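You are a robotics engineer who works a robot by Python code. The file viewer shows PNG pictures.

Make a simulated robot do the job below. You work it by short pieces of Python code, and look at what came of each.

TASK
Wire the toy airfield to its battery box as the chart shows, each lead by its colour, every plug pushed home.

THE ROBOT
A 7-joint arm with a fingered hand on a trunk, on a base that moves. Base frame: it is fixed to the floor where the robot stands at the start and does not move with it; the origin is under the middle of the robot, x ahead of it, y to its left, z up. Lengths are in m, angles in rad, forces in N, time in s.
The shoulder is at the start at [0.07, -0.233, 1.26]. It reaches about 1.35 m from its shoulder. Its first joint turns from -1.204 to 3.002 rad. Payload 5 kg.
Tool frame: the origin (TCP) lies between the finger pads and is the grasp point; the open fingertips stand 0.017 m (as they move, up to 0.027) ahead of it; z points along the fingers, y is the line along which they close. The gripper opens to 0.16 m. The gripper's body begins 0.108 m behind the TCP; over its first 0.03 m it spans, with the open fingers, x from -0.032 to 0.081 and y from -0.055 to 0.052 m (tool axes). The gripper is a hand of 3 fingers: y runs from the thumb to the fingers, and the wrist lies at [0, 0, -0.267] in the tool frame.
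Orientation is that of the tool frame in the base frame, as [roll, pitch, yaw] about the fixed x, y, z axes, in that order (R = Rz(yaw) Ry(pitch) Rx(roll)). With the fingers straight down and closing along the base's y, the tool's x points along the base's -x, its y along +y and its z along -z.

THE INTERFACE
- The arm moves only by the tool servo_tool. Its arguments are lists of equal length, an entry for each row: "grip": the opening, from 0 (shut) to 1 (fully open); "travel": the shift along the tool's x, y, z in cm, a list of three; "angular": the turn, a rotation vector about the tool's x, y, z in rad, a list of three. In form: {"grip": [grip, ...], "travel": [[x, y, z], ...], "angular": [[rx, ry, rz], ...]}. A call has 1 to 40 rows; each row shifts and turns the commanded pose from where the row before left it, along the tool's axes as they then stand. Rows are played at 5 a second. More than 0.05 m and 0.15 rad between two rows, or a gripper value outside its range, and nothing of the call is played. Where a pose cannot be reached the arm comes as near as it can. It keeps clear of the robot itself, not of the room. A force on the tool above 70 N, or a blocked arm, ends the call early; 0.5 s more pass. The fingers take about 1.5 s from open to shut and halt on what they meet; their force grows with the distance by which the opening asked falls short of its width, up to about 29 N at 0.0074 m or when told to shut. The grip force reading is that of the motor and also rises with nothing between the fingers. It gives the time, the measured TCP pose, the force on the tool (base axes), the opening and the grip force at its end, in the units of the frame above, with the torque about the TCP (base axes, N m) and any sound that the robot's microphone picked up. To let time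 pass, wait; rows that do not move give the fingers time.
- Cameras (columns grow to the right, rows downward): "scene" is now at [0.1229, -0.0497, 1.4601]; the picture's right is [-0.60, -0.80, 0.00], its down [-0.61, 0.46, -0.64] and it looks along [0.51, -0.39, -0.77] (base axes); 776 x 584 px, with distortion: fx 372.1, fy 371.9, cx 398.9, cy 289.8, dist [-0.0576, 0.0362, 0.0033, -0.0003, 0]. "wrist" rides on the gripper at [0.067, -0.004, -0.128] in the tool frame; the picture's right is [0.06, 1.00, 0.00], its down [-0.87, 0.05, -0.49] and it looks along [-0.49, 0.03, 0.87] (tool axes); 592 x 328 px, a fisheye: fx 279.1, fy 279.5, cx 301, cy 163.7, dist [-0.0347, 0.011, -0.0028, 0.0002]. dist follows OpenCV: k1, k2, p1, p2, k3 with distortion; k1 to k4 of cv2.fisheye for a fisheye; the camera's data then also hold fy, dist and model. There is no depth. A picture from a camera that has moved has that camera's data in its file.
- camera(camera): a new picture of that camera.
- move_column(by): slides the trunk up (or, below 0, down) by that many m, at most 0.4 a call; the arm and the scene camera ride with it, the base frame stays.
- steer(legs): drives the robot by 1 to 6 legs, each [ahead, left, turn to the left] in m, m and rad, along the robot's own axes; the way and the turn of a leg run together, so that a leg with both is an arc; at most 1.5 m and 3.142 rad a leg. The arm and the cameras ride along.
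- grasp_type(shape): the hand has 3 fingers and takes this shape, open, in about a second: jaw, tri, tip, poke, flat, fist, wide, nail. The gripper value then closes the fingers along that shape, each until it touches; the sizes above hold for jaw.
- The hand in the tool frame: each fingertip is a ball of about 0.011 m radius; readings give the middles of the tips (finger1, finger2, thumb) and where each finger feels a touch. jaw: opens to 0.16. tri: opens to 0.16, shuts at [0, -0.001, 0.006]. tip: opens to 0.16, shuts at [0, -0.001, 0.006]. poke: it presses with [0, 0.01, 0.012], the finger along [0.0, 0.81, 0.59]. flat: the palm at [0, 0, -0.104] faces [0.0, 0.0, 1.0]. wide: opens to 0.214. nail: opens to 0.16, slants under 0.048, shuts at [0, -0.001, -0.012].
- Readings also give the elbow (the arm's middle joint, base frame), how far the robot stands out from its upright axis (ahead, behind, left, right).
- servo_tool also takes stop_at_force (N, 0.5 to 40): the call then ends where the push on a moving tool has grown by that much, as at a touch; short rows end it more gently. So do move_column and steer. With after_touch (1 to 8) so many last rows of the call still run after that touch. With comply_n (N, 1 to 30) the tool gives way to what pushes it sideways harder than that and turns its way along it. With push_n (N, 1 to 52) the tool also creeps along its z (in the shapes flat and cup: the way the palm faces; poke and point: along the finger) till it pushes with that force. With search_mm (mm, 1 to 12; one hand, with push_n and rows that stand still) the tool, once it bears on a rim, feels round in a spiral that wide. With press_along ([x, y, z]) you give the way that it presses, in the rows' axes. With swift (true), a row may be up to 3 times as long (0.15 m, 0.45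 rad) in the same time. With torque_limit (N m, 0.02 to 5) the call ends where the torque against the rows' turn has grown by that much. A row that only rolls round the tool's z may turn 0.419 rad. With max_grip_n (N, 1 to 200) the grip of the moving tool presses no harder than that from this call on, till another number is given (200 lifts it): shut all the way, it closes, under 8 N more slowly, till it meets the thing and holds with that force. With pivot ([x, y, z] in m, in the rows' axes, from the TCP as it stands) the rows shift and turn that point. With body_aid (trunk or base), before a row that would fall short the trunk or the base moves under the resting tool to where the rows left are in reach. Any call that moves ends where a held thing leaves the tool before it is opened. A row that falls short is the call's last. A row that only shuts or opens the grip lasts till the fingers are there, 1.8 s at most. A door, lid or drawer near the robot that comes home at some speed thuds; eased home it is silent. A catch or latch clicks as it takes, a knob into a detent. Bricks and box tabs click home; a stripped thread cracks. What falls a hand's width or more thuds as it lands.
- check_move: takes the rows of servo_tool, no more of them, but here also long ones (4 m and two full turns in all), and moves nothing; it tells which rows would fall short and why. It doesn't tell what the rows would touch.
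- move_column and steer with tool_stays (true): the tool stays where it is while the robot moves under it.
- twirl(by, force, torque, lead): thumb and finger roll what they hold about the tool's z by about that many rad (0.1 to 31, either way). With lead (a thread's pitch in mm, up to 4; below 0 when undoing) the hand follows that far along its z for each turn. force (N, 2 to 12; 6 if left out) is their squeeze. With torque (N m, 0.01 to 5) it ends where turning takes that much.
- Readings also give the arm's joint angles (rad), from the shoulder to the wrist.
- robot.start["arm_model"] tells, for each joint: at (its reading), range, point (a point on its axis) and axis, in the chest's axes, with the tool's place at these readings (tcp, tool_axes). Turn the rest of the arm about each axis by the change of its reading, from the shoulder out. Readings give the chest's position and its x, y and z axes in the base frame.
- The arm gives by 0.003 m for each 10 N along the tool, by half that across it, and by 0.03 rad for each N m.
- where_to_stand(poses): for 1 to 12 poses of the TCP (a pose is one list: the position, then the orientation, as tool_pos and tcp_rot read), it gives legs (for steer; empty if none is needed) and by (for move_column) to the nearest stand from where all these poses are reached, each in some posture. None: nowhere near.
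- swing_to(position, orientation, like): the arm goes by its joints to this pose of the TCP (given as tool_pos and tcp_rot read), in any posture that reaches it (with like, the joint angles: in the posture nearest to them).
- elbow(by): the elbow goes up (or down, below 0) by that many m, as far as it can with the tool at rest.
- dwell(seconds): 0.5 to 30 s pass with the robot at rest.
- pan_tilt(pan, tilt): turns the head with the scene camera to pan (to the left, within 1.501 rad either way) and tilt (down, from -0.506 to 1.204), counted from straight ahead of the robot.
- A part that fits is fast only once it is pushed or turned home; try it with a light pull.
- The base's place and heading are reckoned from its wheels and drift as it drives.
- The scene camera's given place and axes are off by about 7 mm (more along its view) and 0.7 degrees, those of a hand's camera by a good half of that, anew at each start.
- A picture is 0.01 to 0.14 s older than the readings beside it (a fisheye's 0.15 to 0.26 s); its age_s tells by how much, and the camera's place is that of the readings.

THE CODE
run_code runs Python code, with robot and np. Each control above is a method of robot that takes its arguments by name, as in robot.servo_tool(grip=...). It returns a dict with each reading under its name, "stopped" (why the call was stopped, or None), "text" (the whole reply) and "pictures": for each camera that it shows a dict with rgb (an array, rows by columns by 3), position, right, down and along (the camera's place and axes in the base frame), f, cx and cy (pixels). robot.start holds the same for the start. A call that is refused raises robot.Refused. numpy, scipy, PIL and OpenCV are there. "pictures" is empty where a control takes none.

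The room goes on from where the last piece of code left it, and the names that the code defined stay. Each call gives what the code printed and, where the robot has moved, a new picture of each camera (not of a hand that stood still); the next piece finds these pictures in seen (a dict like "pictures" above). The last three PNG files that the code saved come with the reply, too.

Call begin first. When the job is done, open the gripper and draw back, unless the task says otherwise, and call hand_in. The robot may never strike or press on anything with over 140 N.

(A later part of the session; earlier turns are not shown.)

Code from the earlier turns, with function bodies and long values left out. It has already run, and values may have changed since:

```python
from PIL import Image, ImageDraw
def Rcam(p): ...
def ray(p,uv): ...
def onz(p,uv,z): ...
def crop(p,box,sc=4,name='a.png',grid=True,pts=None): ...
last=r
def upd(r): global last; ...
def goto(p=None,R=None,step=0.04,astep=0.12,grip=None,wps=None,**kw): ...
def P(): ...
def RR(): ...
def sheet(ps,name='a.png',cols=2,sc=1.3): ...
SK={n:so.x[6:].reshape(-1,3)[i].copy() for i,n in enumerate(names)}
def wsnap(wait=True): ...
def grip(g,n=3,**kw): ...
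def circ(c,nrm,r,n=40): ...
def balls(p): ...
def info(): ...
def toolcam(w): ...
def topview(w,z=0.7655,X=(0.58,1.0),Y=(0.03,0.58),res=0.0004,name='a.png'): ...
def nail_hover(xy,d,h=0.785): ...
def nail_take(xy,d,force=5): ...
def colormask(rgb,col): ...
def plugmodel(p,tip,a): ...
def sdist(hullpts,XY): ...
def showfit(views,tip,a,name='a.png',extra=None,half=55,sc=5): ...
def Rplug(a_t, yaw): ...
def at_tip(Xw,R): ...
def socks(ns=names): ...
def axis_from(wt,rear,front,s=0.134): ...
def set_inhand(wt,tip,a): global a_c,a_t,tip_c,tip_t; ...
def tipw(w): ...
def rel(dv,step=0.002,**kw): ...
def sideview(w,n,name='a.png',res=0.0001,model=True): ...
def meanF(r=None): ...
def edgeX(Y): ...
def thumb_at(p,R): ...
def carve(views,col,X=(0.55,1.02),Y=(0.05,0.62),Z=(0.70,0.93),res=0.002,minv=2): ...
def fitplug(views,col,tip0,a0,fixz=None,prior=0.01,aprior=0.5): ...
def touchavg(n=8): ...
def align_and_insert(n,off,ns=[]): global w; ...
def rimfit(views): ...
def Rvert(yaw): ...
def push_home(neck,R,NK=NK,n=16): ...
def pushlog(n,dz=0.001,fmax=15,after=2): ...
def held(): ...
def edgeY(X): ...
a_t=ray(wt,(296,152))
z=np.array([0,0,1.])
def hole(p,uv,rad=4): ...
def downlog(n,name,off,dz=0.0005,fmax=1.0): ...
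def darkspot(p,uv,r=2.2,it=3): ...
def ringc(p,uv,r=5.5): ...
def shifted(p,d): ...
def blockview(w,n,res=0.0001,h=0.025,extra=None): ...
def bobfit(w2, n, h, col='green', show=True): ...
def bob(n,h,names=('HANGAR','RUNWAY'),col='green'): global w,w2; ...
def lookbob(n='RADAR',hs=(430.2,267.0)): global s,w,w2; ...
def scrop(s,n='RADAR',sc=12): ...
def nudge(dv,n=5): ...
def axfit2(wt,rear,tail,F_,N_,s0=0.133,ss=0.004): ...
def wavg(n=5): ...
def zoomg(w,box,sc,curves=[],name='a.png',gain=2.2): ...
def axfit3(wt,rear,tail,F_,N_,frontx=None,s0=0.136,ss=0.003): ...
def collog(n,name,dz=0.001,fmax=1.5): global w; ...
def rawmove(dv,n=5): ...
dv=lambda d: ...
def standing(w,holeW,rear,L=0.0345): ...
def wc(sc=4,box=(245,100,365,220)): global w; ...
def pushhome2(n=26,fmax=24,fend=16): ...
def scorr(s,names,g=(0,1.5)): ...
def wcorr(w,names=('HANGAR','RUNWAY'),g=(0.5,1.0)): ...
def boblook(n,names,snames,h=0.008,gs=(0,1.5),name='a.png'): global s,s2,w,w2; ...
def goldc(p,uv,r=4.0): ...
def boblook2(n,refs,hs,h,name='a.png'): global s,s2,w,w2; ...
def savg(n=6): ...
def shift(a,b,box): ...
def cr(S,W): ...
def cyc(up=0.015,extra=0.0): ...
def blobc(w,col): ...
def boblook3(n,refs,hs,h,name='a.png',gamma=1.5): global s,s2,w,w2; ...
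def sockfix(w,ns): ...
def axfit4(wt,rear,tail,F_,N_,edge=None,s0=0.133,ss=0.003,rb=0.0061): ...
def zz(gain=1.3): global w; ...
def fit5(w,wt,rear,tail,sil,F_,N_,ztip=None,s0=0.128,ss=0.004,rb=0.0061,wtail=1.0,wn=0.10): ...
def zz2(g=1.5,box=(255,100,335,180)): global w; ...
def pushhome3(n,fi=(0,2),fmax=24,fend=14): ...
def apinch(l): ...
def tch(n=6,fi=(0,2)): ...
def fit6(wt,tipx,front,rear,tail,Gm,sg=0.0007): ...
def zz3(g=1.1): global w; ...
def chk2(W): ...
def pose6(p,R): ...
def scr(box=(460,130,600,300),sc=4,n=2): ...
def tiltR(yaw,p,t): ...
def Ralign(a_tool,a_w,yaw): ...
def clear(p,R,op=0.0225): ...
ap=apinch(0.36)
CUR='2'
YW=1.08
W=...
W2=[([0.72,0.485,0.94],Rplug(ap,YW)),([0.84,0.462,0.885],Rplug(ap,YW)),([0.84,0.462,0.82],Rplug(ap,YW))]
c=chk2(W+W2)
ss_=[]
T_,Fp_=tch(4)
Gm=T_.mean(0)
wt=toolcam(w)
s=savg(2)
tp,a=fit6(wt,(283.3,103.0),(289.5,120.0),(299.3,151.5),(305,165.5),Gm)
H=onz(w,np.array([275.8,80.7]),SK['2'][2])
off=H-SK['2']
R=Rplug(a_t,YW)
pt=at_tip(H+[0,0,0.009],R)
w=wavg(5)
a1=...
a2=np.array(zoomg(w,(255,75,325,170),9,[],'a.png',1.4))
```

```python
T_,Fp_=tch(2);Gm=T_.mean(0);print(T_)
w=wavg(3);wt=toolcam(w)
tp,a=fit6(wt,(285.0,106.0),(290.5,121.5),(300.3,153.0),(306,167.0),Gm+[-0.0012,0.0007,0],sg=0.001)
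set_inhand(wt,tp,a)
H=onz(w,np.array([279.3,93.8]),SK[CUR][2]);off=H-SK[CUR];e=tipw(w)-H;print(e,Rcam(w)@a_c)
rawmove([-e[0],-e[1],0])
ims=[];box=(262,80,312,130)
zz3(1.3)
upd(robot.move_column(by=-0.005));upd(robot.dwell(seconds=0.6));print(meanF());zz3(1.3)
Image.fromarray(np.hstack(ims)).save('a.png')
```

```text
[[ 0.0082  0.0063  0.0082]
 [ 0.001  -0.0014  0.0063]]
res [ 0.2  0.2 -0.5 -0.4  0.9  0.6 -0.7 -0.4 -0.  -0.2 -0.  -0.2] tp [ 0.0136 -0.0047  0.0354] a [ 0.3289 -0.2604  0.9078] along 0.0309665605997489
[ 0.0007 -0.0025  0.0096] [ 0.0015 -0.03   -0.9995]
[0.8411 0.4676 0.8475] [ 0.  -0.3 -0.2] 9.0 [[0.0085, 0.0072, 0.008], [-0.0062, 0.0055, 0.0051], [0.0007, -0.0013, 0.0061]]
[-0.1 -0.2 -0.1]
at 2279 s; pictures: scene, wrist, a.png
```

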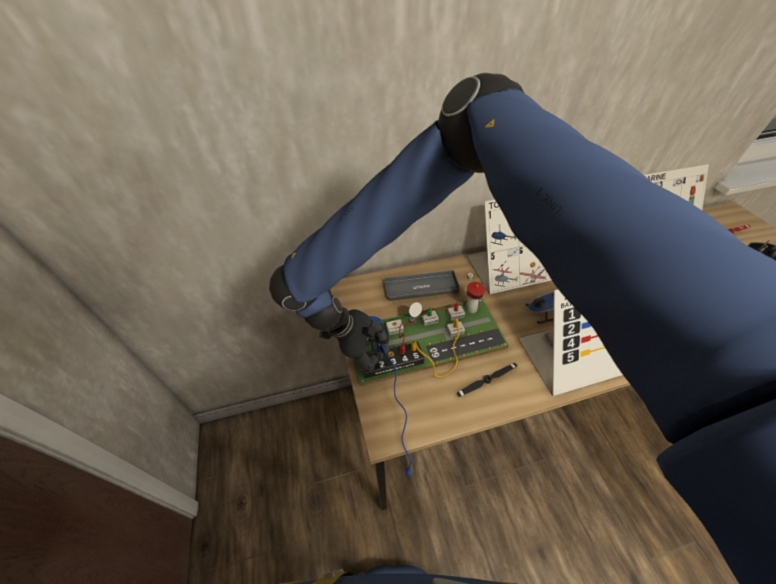

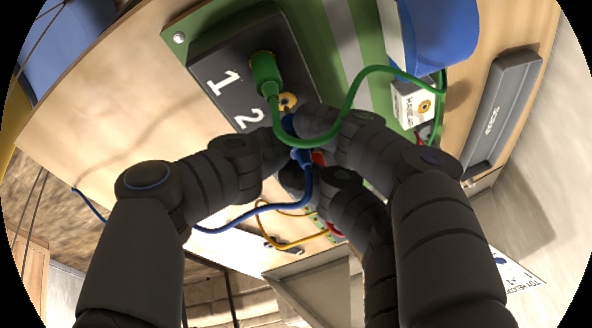

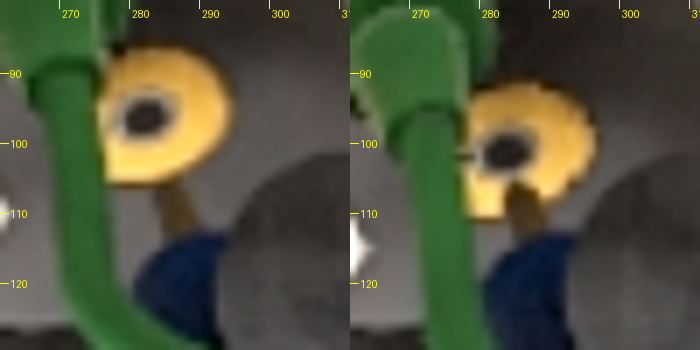

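```python
rawmove([0,0.0007,0])
ims=[]
collog(3,CUR,fmax=1.0);zz3(1.3)
collog(2,CUR,fmax=1.0);zz3(1.3)
collog(2,CUR,fmax=1.0);zz3(1.3);info()
Image.fromarray(np.hstack(ims)).save('a.png')
```

```text
[0.8406 0.4679 0.8421] [ 0.1 -0.3  0.3] 8.8 [[0.008, 0.0066, 0.0075], [-0.0056, 0.0046, 0.0051], [0.0009, -0.0002, 0.0058]]
0 [-0.0001  0.0005  0.0035] [ 0.1 -0.2  0.1]
1 [-0.0001 -0.      0.0029] [ 0.4 -0.1 -0.2]
2 [0.0009 0.0014 0.0016] [ 0.3 -0.   0.1]
0 [-0.0004  0.0001  0.0006] [0.3 0.2 0.6]
1 [-0.0005  0.0002  0.0007] [0.  0.5 0.3]
0 [0.0006 0.0011 0.0001] [0.1 0.4 0.3]
1 [ 0.0002  0.0004 -0.0011] [0.2 1.  1.7]
t 2292.5 p [0.8413 0.4684 0.8371] F [0.4 0.6 1.3] op 0.0001 gf 9.1 tips [[0.0146, 0.0119, 0.0071], [-0.0146, 0.0048, 0.0056], [-0.0002, -0.0101, 0.0043]] touch [[0.008, 0.0078, 0.0084], [-0.0061, 0.0059, 0.0053], [0.0006, -0.0012, 0.0057]] h [0.0689 0.0785 0.0706] {}
at 2293 s; pictures: scene, wrist, a.png
```

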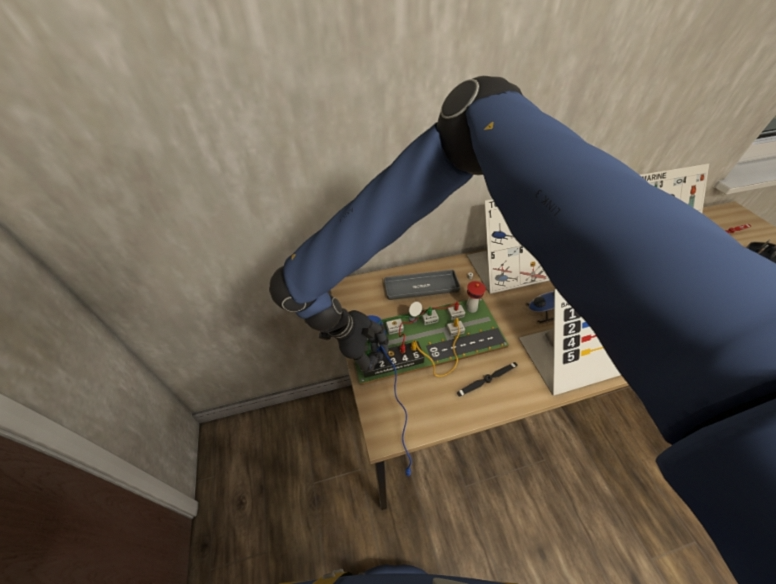

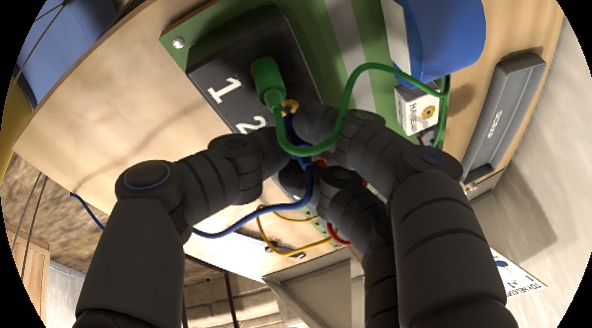

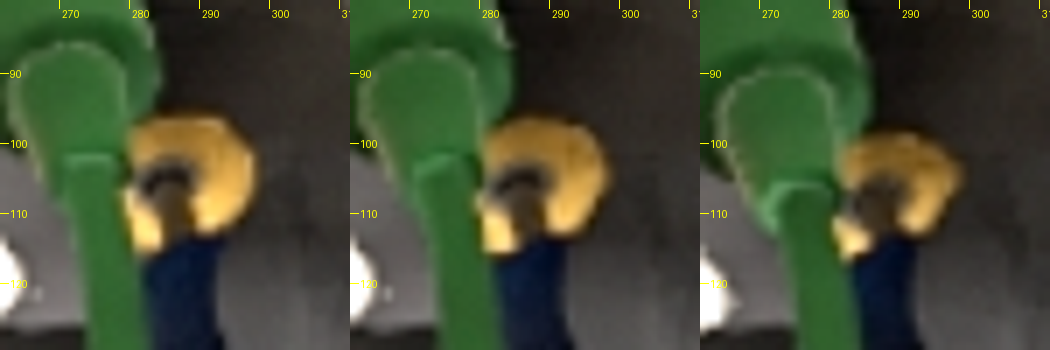

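```python
rawmove([0.0,0.0012,0])
ims=[];zz3(1.5)
pushhome3(3,fmax=3);zz3(1.5)
Image.fromarray(np.hstack(ims)).save('a.png')
```

```text
[0.8412 0.4694 0.8367] [ 0.3 -0.   1. ] 9.3 [[0.0081, 0.0088, 0.008], [-0.0066, 0.0057, 0.0048], [0.001, -0.0009, 0.0066]]
0 z 0.8365 F [0.2 0.3 3. ] gf 9.2 [[0.0076, 0.0077, 0.0083], [-0.007, 0.006, 0.0056], [0.0002, -0.0004, 0.0062]] []
at 2296 s; pictures: scene, wrist, a.png
```

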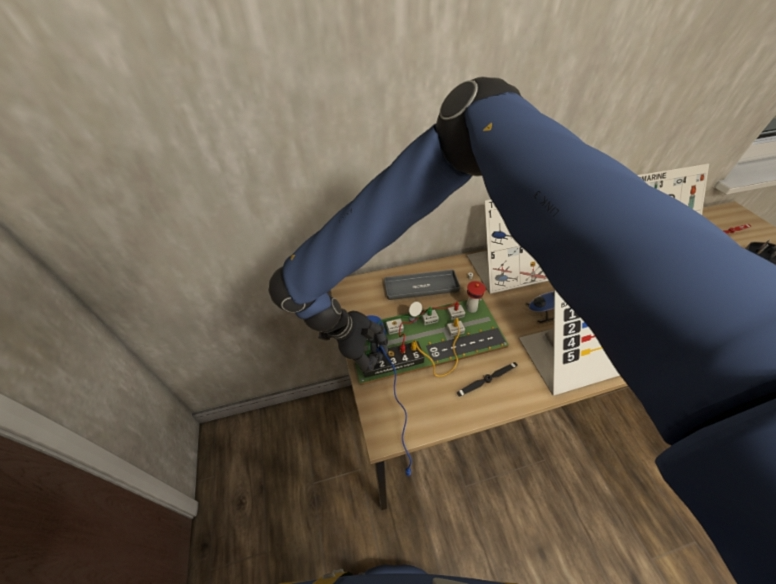

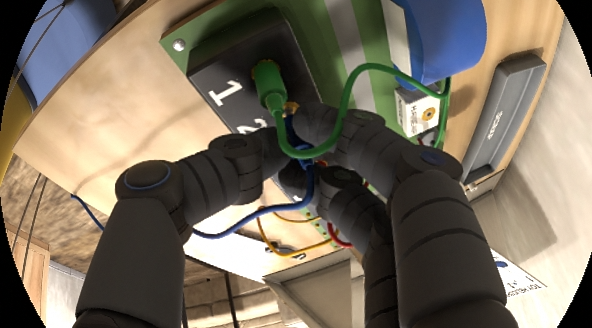

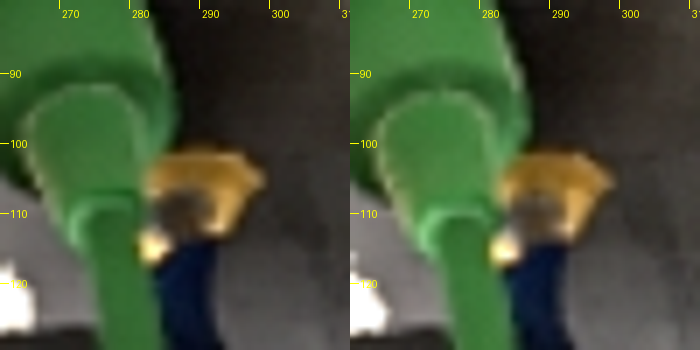

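```python
ims=[];box=(262,90,322,175)
pushhome3(4,fmax=7);zz3(1.5)
pushhome3(4,fmax=7);zz3(1.5);info()
Image.fromarray(np.hstack(ims)).save('a.png')
```

```text
0 z 0.8355 F [0.  0.5 3.2] gf 9.1 [[0.0079, 0.0082, 0.0081], [-0.0065, 0.0057, 0.0051], [0.0004, -0.0008, 0.0053]] []
1 z 0.8354 F [0.3 0.3 3.5] gf 9.0 [[0.0083, 0.0078, 0.0074], [-0.007, 0.0059, 0.005], [0.0019, -0.0002, 0.006]] []
2 z 0.8330 F [-0.3  0.1  2.6] gf 8.8 [[0.0082, 0.008, 0.0077], [-0.0066, 0.0059, 0.0046], [0.0012, 0.0004, 0.0062]] []
3 z 0.8316 F [-0.4  0.7  4.4] gf 8.9 [[0.0089, 0.0079, 0.0073], [-0.0065, 0.0068, 0.004], [0.0008, 0.0005, 0.0064]] []
0 z 0.8312 F [-0.2  0.5  5.7] gf 9.4 [[0.0077, 0.0076, 0.0083], [-0.0065, 0.0058, 0.0043], [0.0005, 0.0005, 0.0062]] []
1 z 0.8304 F [-0.9  0.1  7.2] gf 9.0 [[0.0075, 0.0089, 0.0084], [-0.0065, 0.006, 0.0044], [0.0005, -0.0001, 0.0056]] []
t 2302.7 p [0.8421 0.4708 0.8304] F [-1.   0.3  6.9] op 0.0001 gf 8.8 tips [[0.0152, 0.0107, 0.0058], [-0.0146, 0.0048, 0.0056], [-0.0005, -0.0081, 0.0033]] touch [[0.0078, 0.0092, 0.0081], [-0.0068, 0.0062, 0.0035], [0.0001, 0.0001, 0.0052]] h [0.0628 0.0718 0.0654] {}
at 2303 s; pictures: scene, wrist, a.png
```

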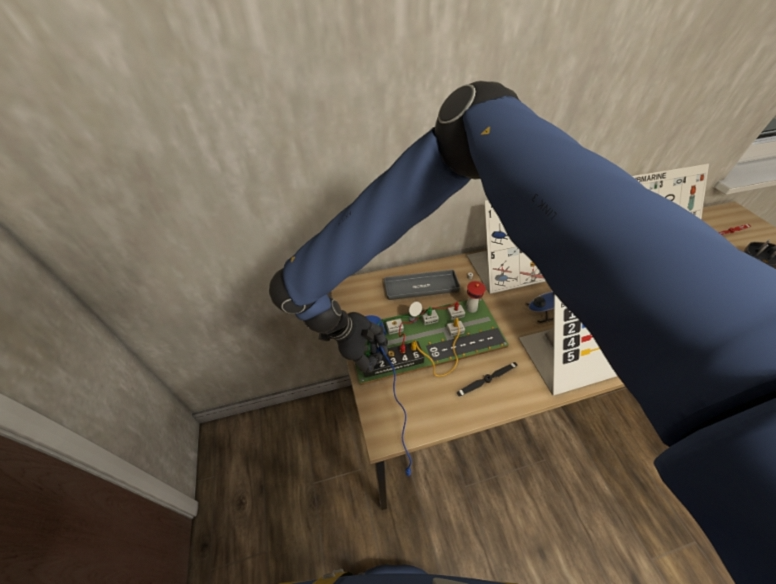

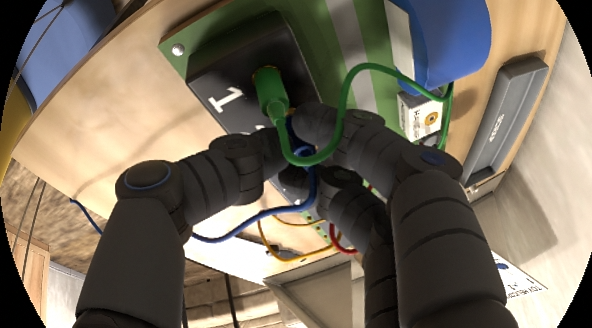

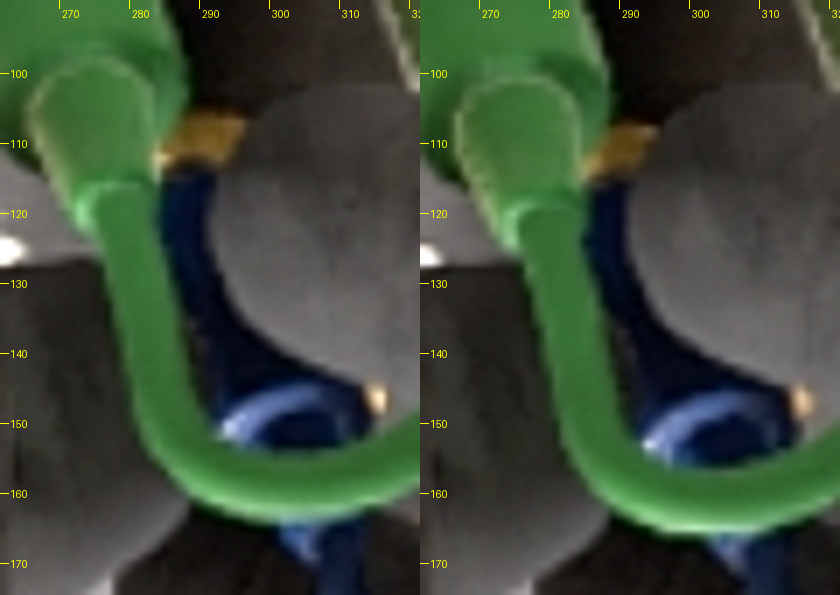

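```python
ims=[]
pushhome3(4,fmax=9.5);zz3(1.5)
rawmove([0,0,0.003])
grip(0.1,n=5,max_grip_n=3);info();zz3(1.5)
rawmove([0,0,0.008]);zz3(1.5);info()
Image.fromarray(np.hstack(ims)).save('a.png')
```

```text
0 z 0.8299 F [-1.   0.8  8.4] gf 9.0 [[0.0082, 0.0076, 0.0081], [-0.0075, 0.0069, 0.0043], [0.0015, -0.0004, 0.0066]] []
1 z 0.8302 F [-1.4 -0.   9.4] gf 9.0 [[0.0091, 0.0089, 0.0082], [-0.0072, 0.0069, 0.0029], [-0.0003, 0.0003, 0.0062]] []
[0.8414 0.4697 0.8307] [-0.9 -0.9  2.7] 8.8 [[0.0072, 0.0092, 0.0082], [-0.0071, 0.0075, 0.0041], [0.0, 0.0002, 0.0058]]
t 2307.9 p [0.8413 0.4693 0.83  ] F [ 0.4  0.1 -0.2] op 0.0151 gf 0.0 tips [[0.0148, 0.0195, 0.0057], [-0.0148, 0.0184, 0.0067], [-0.0008, -0.0204, 0.005]] touch None h [0.065  0.0742 0.0602] {}
[0.8408 0.4705 0.8379] [-0.  -0.1  0.7] 0.0 None
t 2310.0 p [0.8409 0.4706 0.8379] F [-0.5 -0.2  0.5] op 0.0151 gf 0.1 tips [[0.0148, 0.0195, 0.0057], [-0.0148, 0.0184, 0.0067], [-0.0008, -0.0204, 0.005]] touch None h [0.0729 0.0822 0.0682] {}
at 2310 s; pictures: scene, wrist, a.png
```

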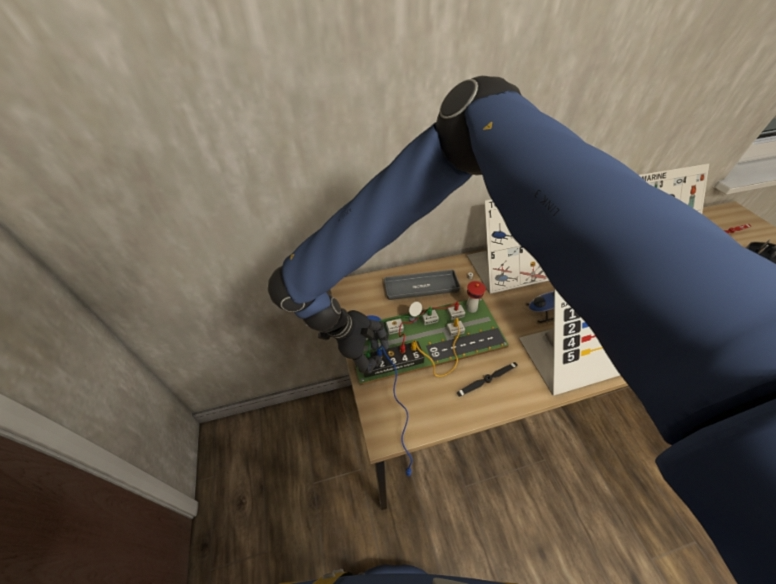

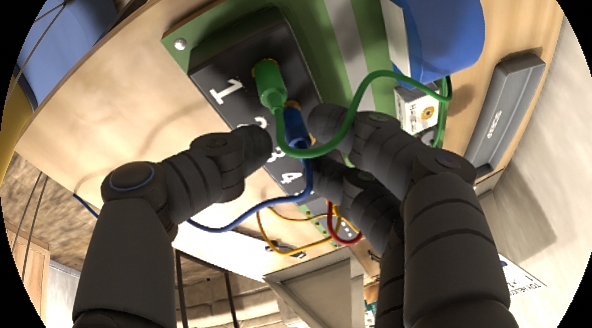

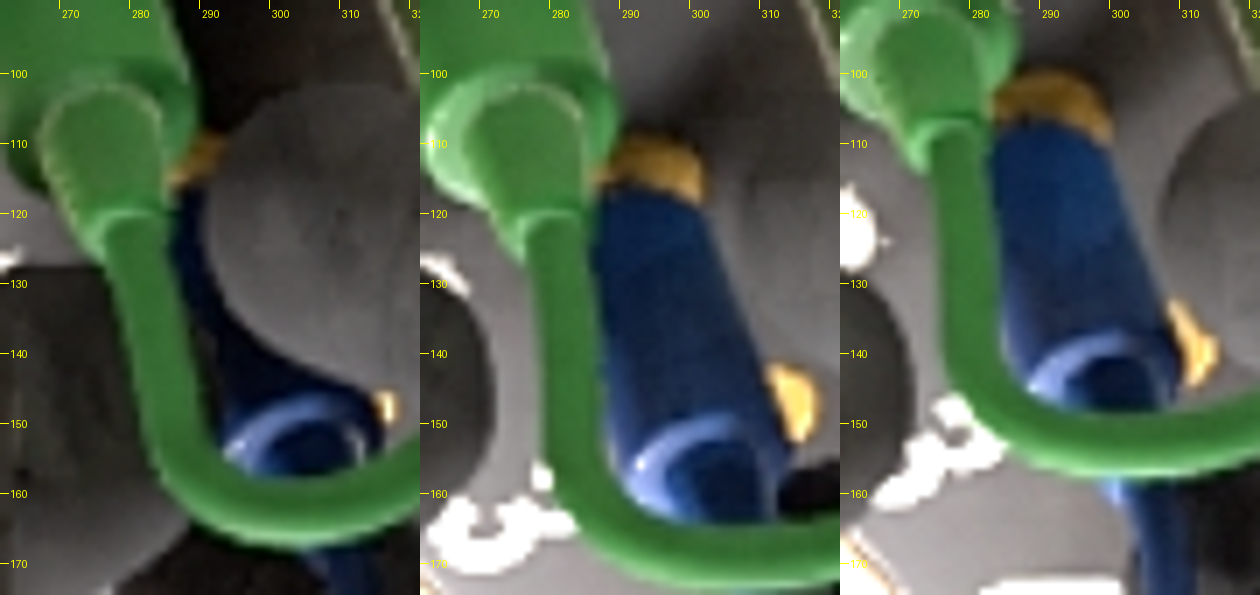

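```python
w=wavg(3)
H=onz(w,np.array([290.0,108.0]),SK[CUR][2]);print(H-SK[CUR])
d_=ray(w,np.array([298.7,145.5]));o=w['position']
t=-((o-H)[:2]@d_[:2])/(d_[:2]@d_[:2]);A=o+d_*t;print('rear if upright',A-H)
Rn_=Rplug(apinch(0.12),YW)
G=np.array([H[0],H[1],A[2]+0.007])
pn=G-Rn_@np.array([0.0074,0.0008,0.0052]);print(pn,P(),chk2([(pn,Rn_)]))
goto(pn,Rn_,step=0.003,astep=0.04,stop_at_force=2.5);upd(robot.dwell(seconds=0.8));info()
w=wavg(4)
cs=[circ(H+[0,0,h],z,r_) for h,r_ in [(0,0.0075),(A[2]-H[2],0.0065)]]
a1=np.array(zoomg(w,(245,85,335,175),8,cs+balls(w),'a.png',1.5))
a2=np.array(zoomg(w,(245,85,335,175),8,[],'a.png',1.5))
Image.fromarray(np.hstack([a1,a2])).save('a.png')
```

```text
[0.0023 0.0011 0.    ]
rear if upright [-0.0023  0.0002  0.0291]
[0.8445 0.4607 0.8421] [0.8409 0.4706 0.8379] every row is in reach
t 2313.6 p [0.8442 0.4593 0.8412] F [-0.8  0.8 -0.4] op 0.0151 gf 0.0 tips [[0.0148, 0.0195, 0.0057], [-0.0148, 0.0184, 0.0067], [-0.0008, -0.0204, 0.005]] touch None h [0.077  0.0779 0.0737] {}
at 2314 s; pictures: scene, wrist, a.png
```

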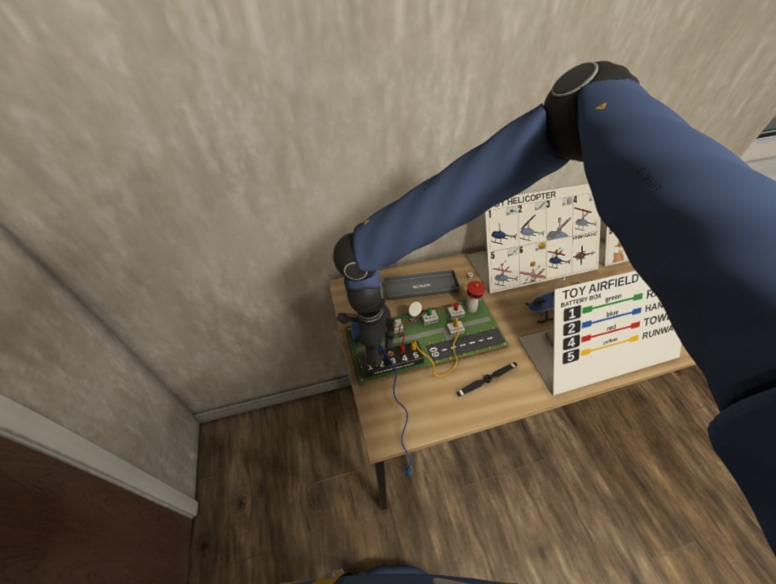

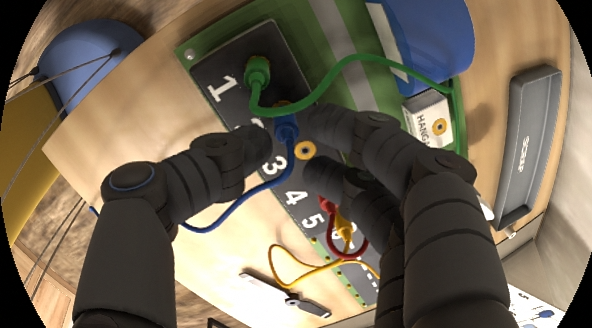

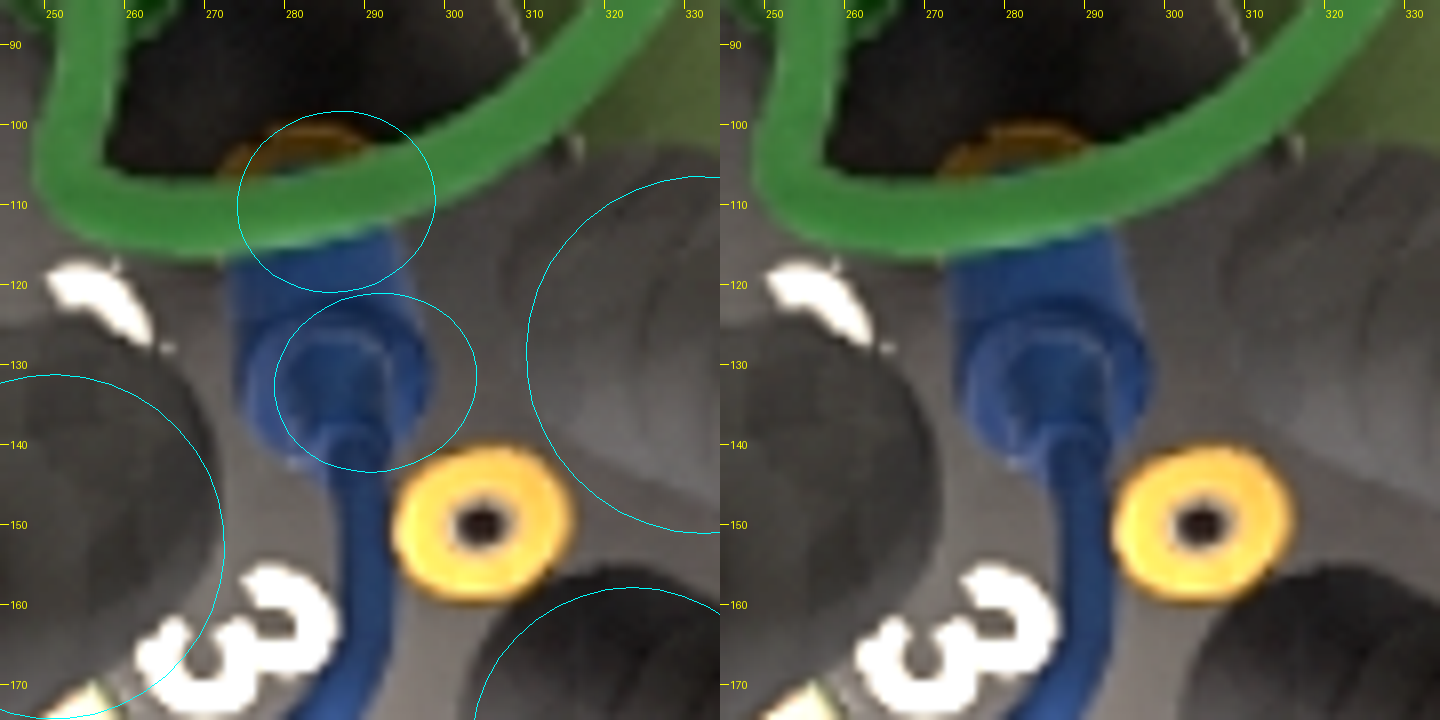

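```python
H=onz(w,np.array([282.8,110.7]),SK[CUR][2]);print(H-SK[CUR])
A,aa,t=standing(w,H,(286.0,132.7),L=0.0292);print(A-H,aa)
G=A-aa*0.007
d=G-(w['P']+w['R']@np.array([0.0074,0.0008,0.0052]));print(d)
rawmove(d)
ims=[];zz2(1.8)
grip(0.0,n=8,max_grip_n=3);info();zz2(1.8)
grip(0.0,n=4,max_grip_n=10);info();zz2(1.8)
Image.fromarray(np.hstack(ims)).save('a.png')
```

```text
[0.0001 0.0016 0.    ]
[-0.0003  0.0007  0.0292] [ 0.0098 -0.0237 -0.9997]
[-0.0024  0.0027  0.001 ]
[0.8436 0.4627 0.843 ] [-0.2 -0.1  0.2] 0.0 None
t 2317.9 p [0.8426 0.4624 0.8442] F [-1.   0.7  1.6] op 0.0001 gf 2.8 tips [[0.0148, 0.0102, 0.0065], [-0.0148, 0.0061, 0.0051], [0.0006, -0.009, 0.0047]] touch [[0.01, 0.0074, 0.0121], None, [0.002, -0.0037, 0.011]] h [0.0781 0.0809 0.0784] {}
t 2319.3 p [0.8424 0.4625 0.8443] F [-1.   1.3  2.4] op 0.0001 gf 4.9 tips [[0.0148, 0.0102, 0.0065], [-0.0148, 0.0061, 0.0051], [0.0003, -0.0084, 0.0045]] touch [[0.0101, 0.007, 0.0134], None, [0.0009, -0.0016, 0.0116]] h [0.0782 0.081  0.0788] {}
at 2320 s; pictures: scene, wrist, a.png
```

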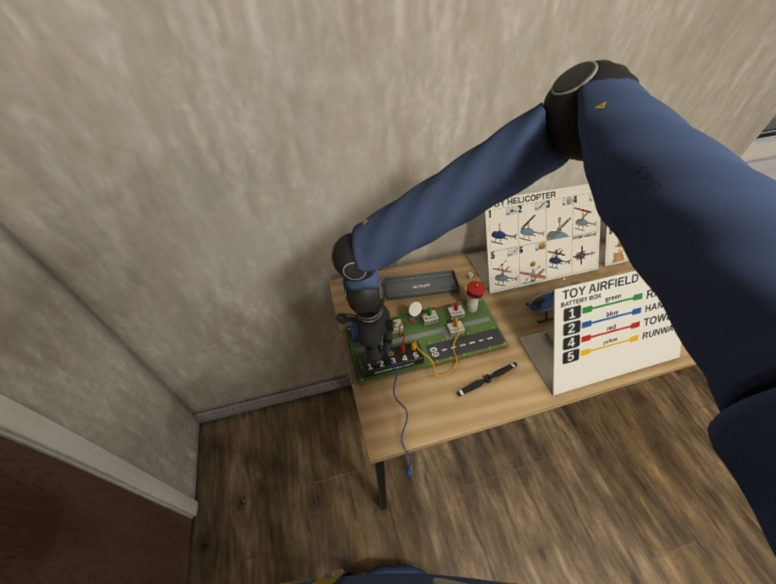

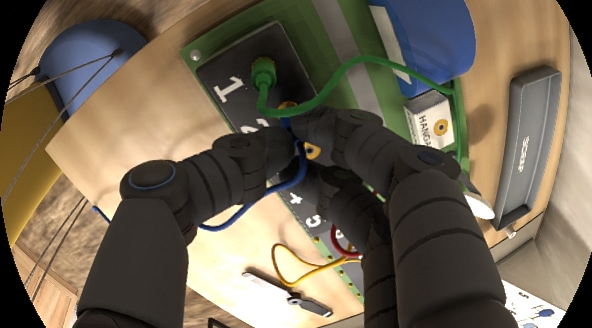

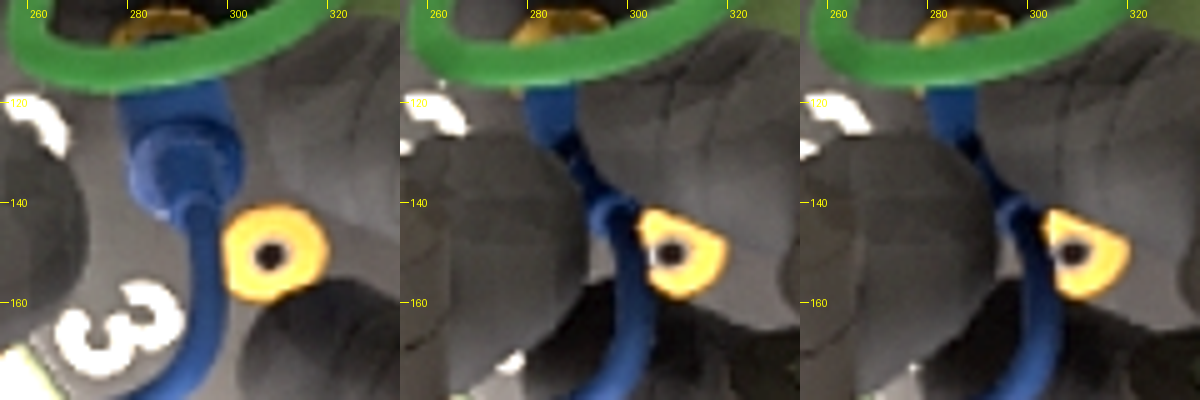

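```python
rawmove([-0.0004,0.0005,0])
ims=[];zz2(1.8)
k=pushhome3(16,fend=14,fmax=17);zz2(1.8)
Image.fromarray(np.hstack(ims)).save('a.png');print(k)
```

```text
[0.8424 0.4627 0.8442] [-0.7  0.6  3.6] 5.2 [[0.0097, 0.0072, 0.013], None, [0.0016, -0.0026, 0.0112]]
0 z 0.8434 F [-0.6  0.3  5.3] gf 5.0 [[0.0099, 0.0078, 0.0129], None, [0.0006, -0.0022, 0.0109]] []
1 z 0.8434 F [-0.6  0.7  5.4] gf 5.3 [[0.01, 0.0064, 0.0126], None, [0.0012, -0.0023, 0.0115]] []
2 z 0.8431 F [-0.6  0.3  8.5] gf 5.1 [[0.0095, 0.0075, 0.0145], None, [0.0011, -0.0023, 0.0117]] []
3 z 0.8426 F [-1.   1.  10.3] gf 5.2 [[0.0098, 0.0062, 0.0139], None, [0.0009, -0.0017, 0.0117]] []
4 z 0.8429 F [-0.2  1.3 10.7] gf 5.2 [[0.0103, 0.0073, 0.0138], None, [0.0009, -0.0023, 0.0108]] []
5 z 0.8417 F [-0.9  1.1 12. ] gf 5.3 [[0.0095, 0.0075, 0.0135], None, [0.0016, -0.0019, 0.0116]] []
6 z 0.8416 F [-1.6  0.4 12.9] gf 5.3 [[0.0096, 0.0069, 0.0125], None, [0.0007, -0.0018, 0.0096]] []
7 z 0.8396 F [-1.1  0.5  9.2] gf 5.3 [[0.0101, 0.0065, 0.0143], None, [0.0011, -0.0022, 0.0094]] ['heard: snap']
8 z 0.8376 F [-1.1  1.1  9.9] gf 4.8 [[0.0102, 0.0069, 0.0134], None, [0.0012, -0.0014, 0.0103]] []
9 z 0.8374 F [-0.5  0.9 12. ] gf 5.0 [[0.0102, 0.0064, 0.0134], None, [0.0011, -0.0019, 0.0101]] []
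10 z 0.8372 F [-2.   1.2 14.4] gf 4.7 [[0.0103, 0.0072, 0.0138], None, [0.0009, -0.0019, 0.0097]] []
7
at 2332 s; pictures: scene, wrist, a.png
```

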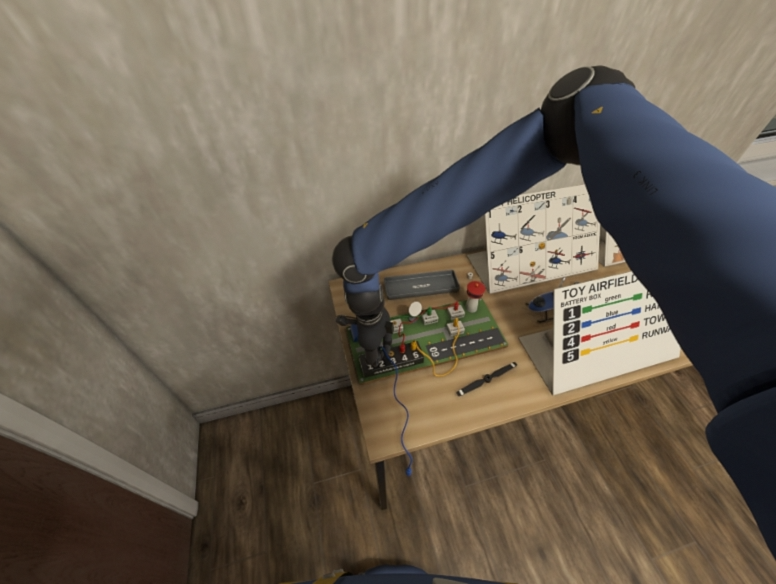

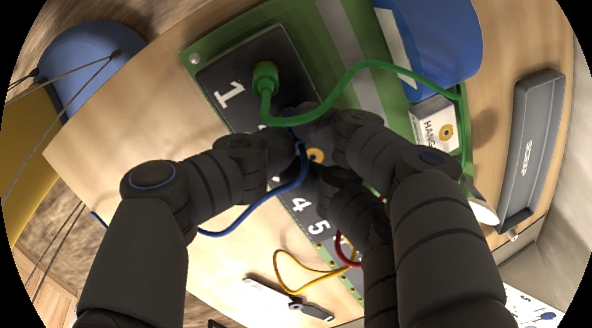

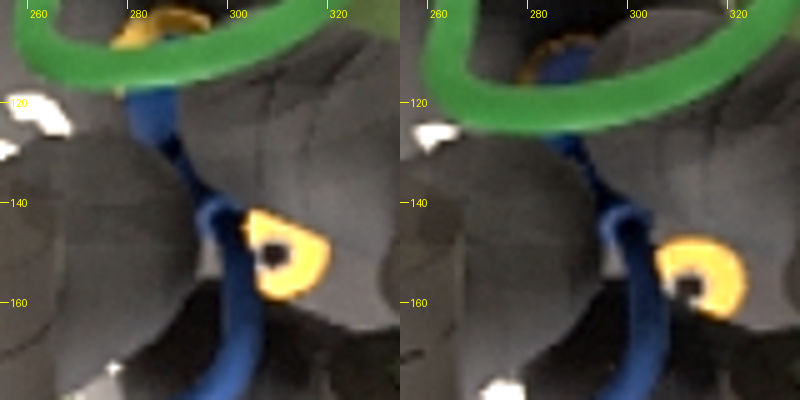

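```python
pushhome3(1,fmax=18)
rawmove([0,0,0.006])
grip(0.22,n=5,max_grip_n=200);w1=wsnap()
goto(P()+[-0.004,-0.012,0.025],step=0.006,stop_at_force=2.5);w2=wsnap();info()
goto(P()+[-0.01,-0.005,0.06],step=0.012,stop_at_force=2.5);w3=wsnap();info()
sheet([w1,w2,w3])
```

```text
0 z 0.8365 F [-2.7  1.5 16.2] gf 5.6 [[0.0107, 0.0064, 0.0119], None, [0.0018, -0.0021, 0.01]] []
[0.8411 0.4633 0.8381] [-0.2  1.2  4.3] 4.9 [[0.0096, 0.008, 0.014], None, [0.0001, -0.0007, 0.0106]]
t 2339.0 p [0.8384 0.4517 0.8615] F [-0.3  0.1  0.1] op 0.0359 gf 0.1 tips [[0.0146, 0.0282, 0.0057], [-0.0147, 0.0281, 0.006], [-0.0006, -0.0293, 0.0053]] touch None h [0.0985 0.1001 0.0925] {}
t 2342.4 p [0.8282 0.446  0.922 ] F [-0.4  0.4 -0.2] op 0.0359 gf 0.1 tips [[0.0146, 0.0282, 0.0057], [-0.0147, 0.0281, 0.006], [-0.0006, -0.0293, 0.0053]] touch None h [0.159  0.1606 0.153 ] {}
at 2342 s; pictures: scene, wrist, a.png
```

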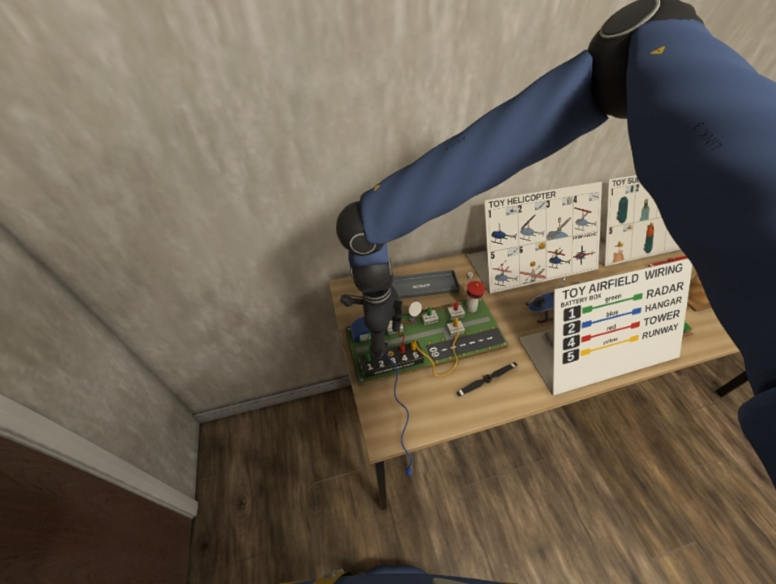

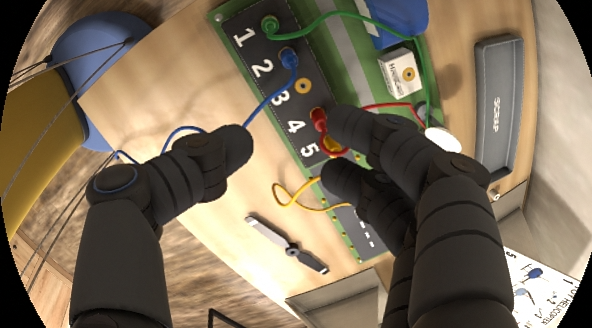

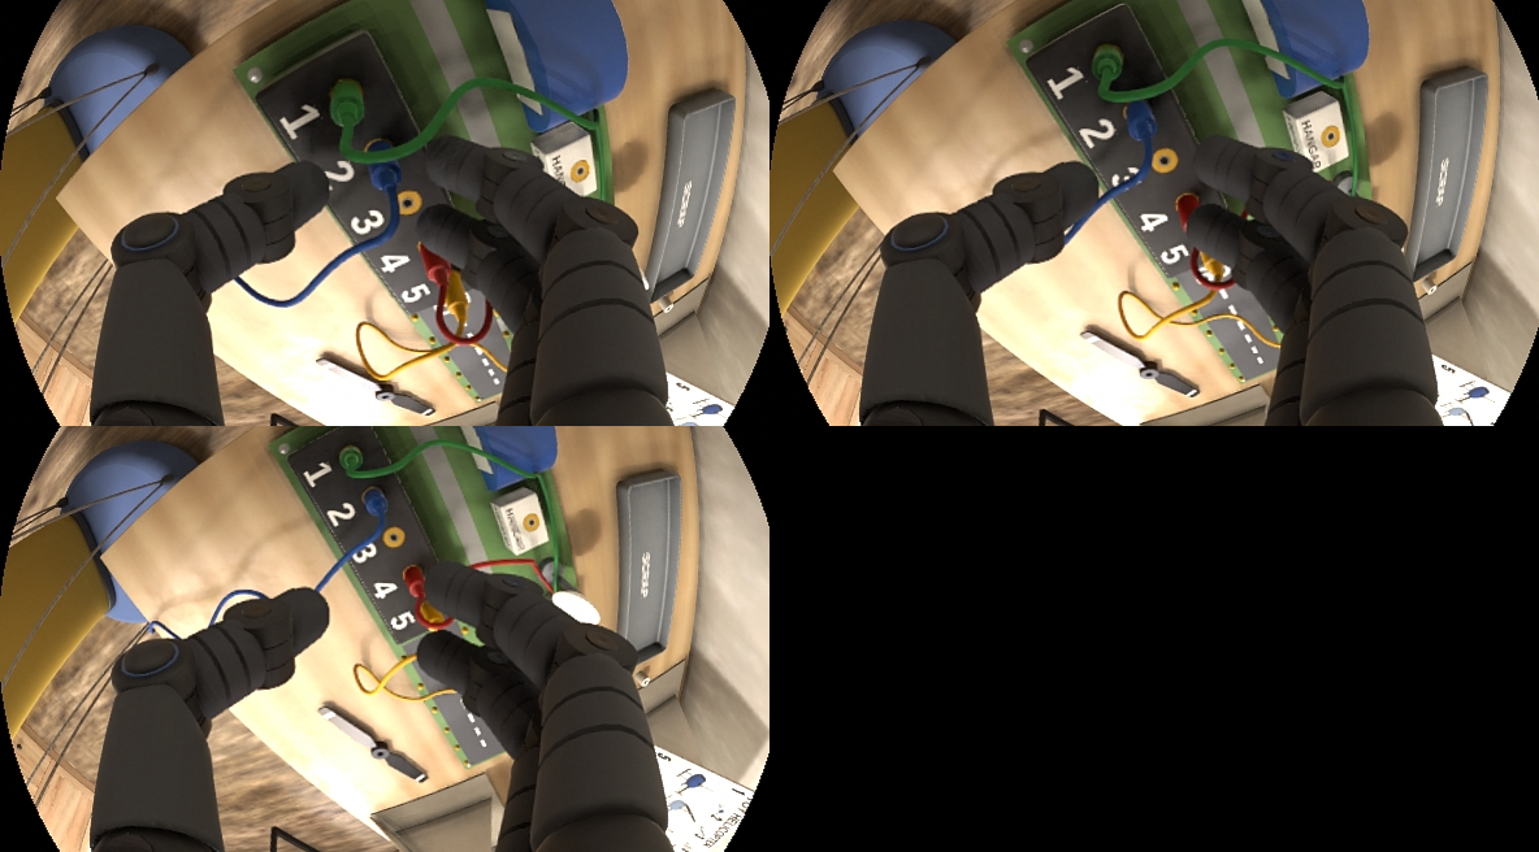

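```python
views=[w3]
goto(P()+[0,0,0.03],grip=0.9)
for p_,R_ in [([0.92,0.44,0.94],Rvert(0.9)),([0.93,0.39,0.94],Rvert(0.0)),([0.95,0.38,0.94],Rvert(-1.2)),([0.90,0.36,0.94],Rvert(-1.9)),([0.92,0.41,0.94],Rvert(-2.9))]:
    c=chk2([(p_,R_)])
    if 'every row is in reach' not in c: print('skip',p_,c[:80]);continue
    goto(p_,R_,step=0.03,grip=0.9);views.append(wavg(2))
CG={}
for col in ('red','green'):
    if col=='green': continue
    g=carve(views[1:],col,X=(0.83,1.0),Y=(0.28,0.5),Z=(0.772,0.90),minv=3);CG[col]=g
    print(col,len(g))
    for X in np.arange(0.86,0.98,0.01):
        m=abs(g[:,0]-X)<0.002
        if m.any(): q=g[m];print('%.2f'%X,len(q),np.median(q,0).round(3),q.min(0).round(3),q.max(0).round(3))
sheet(views,cols=2)
```

```text
red 1783
0.86 16 [0.86  0.396 0.86 ] [0.86  0.394 0.852] [0.86  0.398 0.866]
0.87 18 [0.87  0.401 0.84 ] [0.87 0.4  0.83] [0.87  0.402 0.85 ]
0.88 14 [0.88  0.4   0.827] [0.88  0.398 0.82 ] [0.88  0.402 0.834]
0.89 10 [0.89  0.399 0.823] [0.89  0.398 0.818] [0.89  0.4   0.828]
0.90 13 [0.9   0.396 0.822] [0.9   0.394 0.816] [0.9   0.398 0.828]
0.91 9 [0.91  0.392 0.822] [0.91  0.392 0.818] [0.91  0.394 0.826]
0.92 10 [0.92  0.388 0.819] [0.92  0.386 0.816] [0.92  0.39  0.824]
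0.93 12 [0.93  0.382 0.815] [0.93  0.38  0.808] [0.93  0.384 0.82 ]
0.94 11 [0.94 0.37 0.8 ] [0.94  0.368 0.796] [0.94  0.374 0.806]
at 2356 s; pictures: scene, wrist, a.png
```

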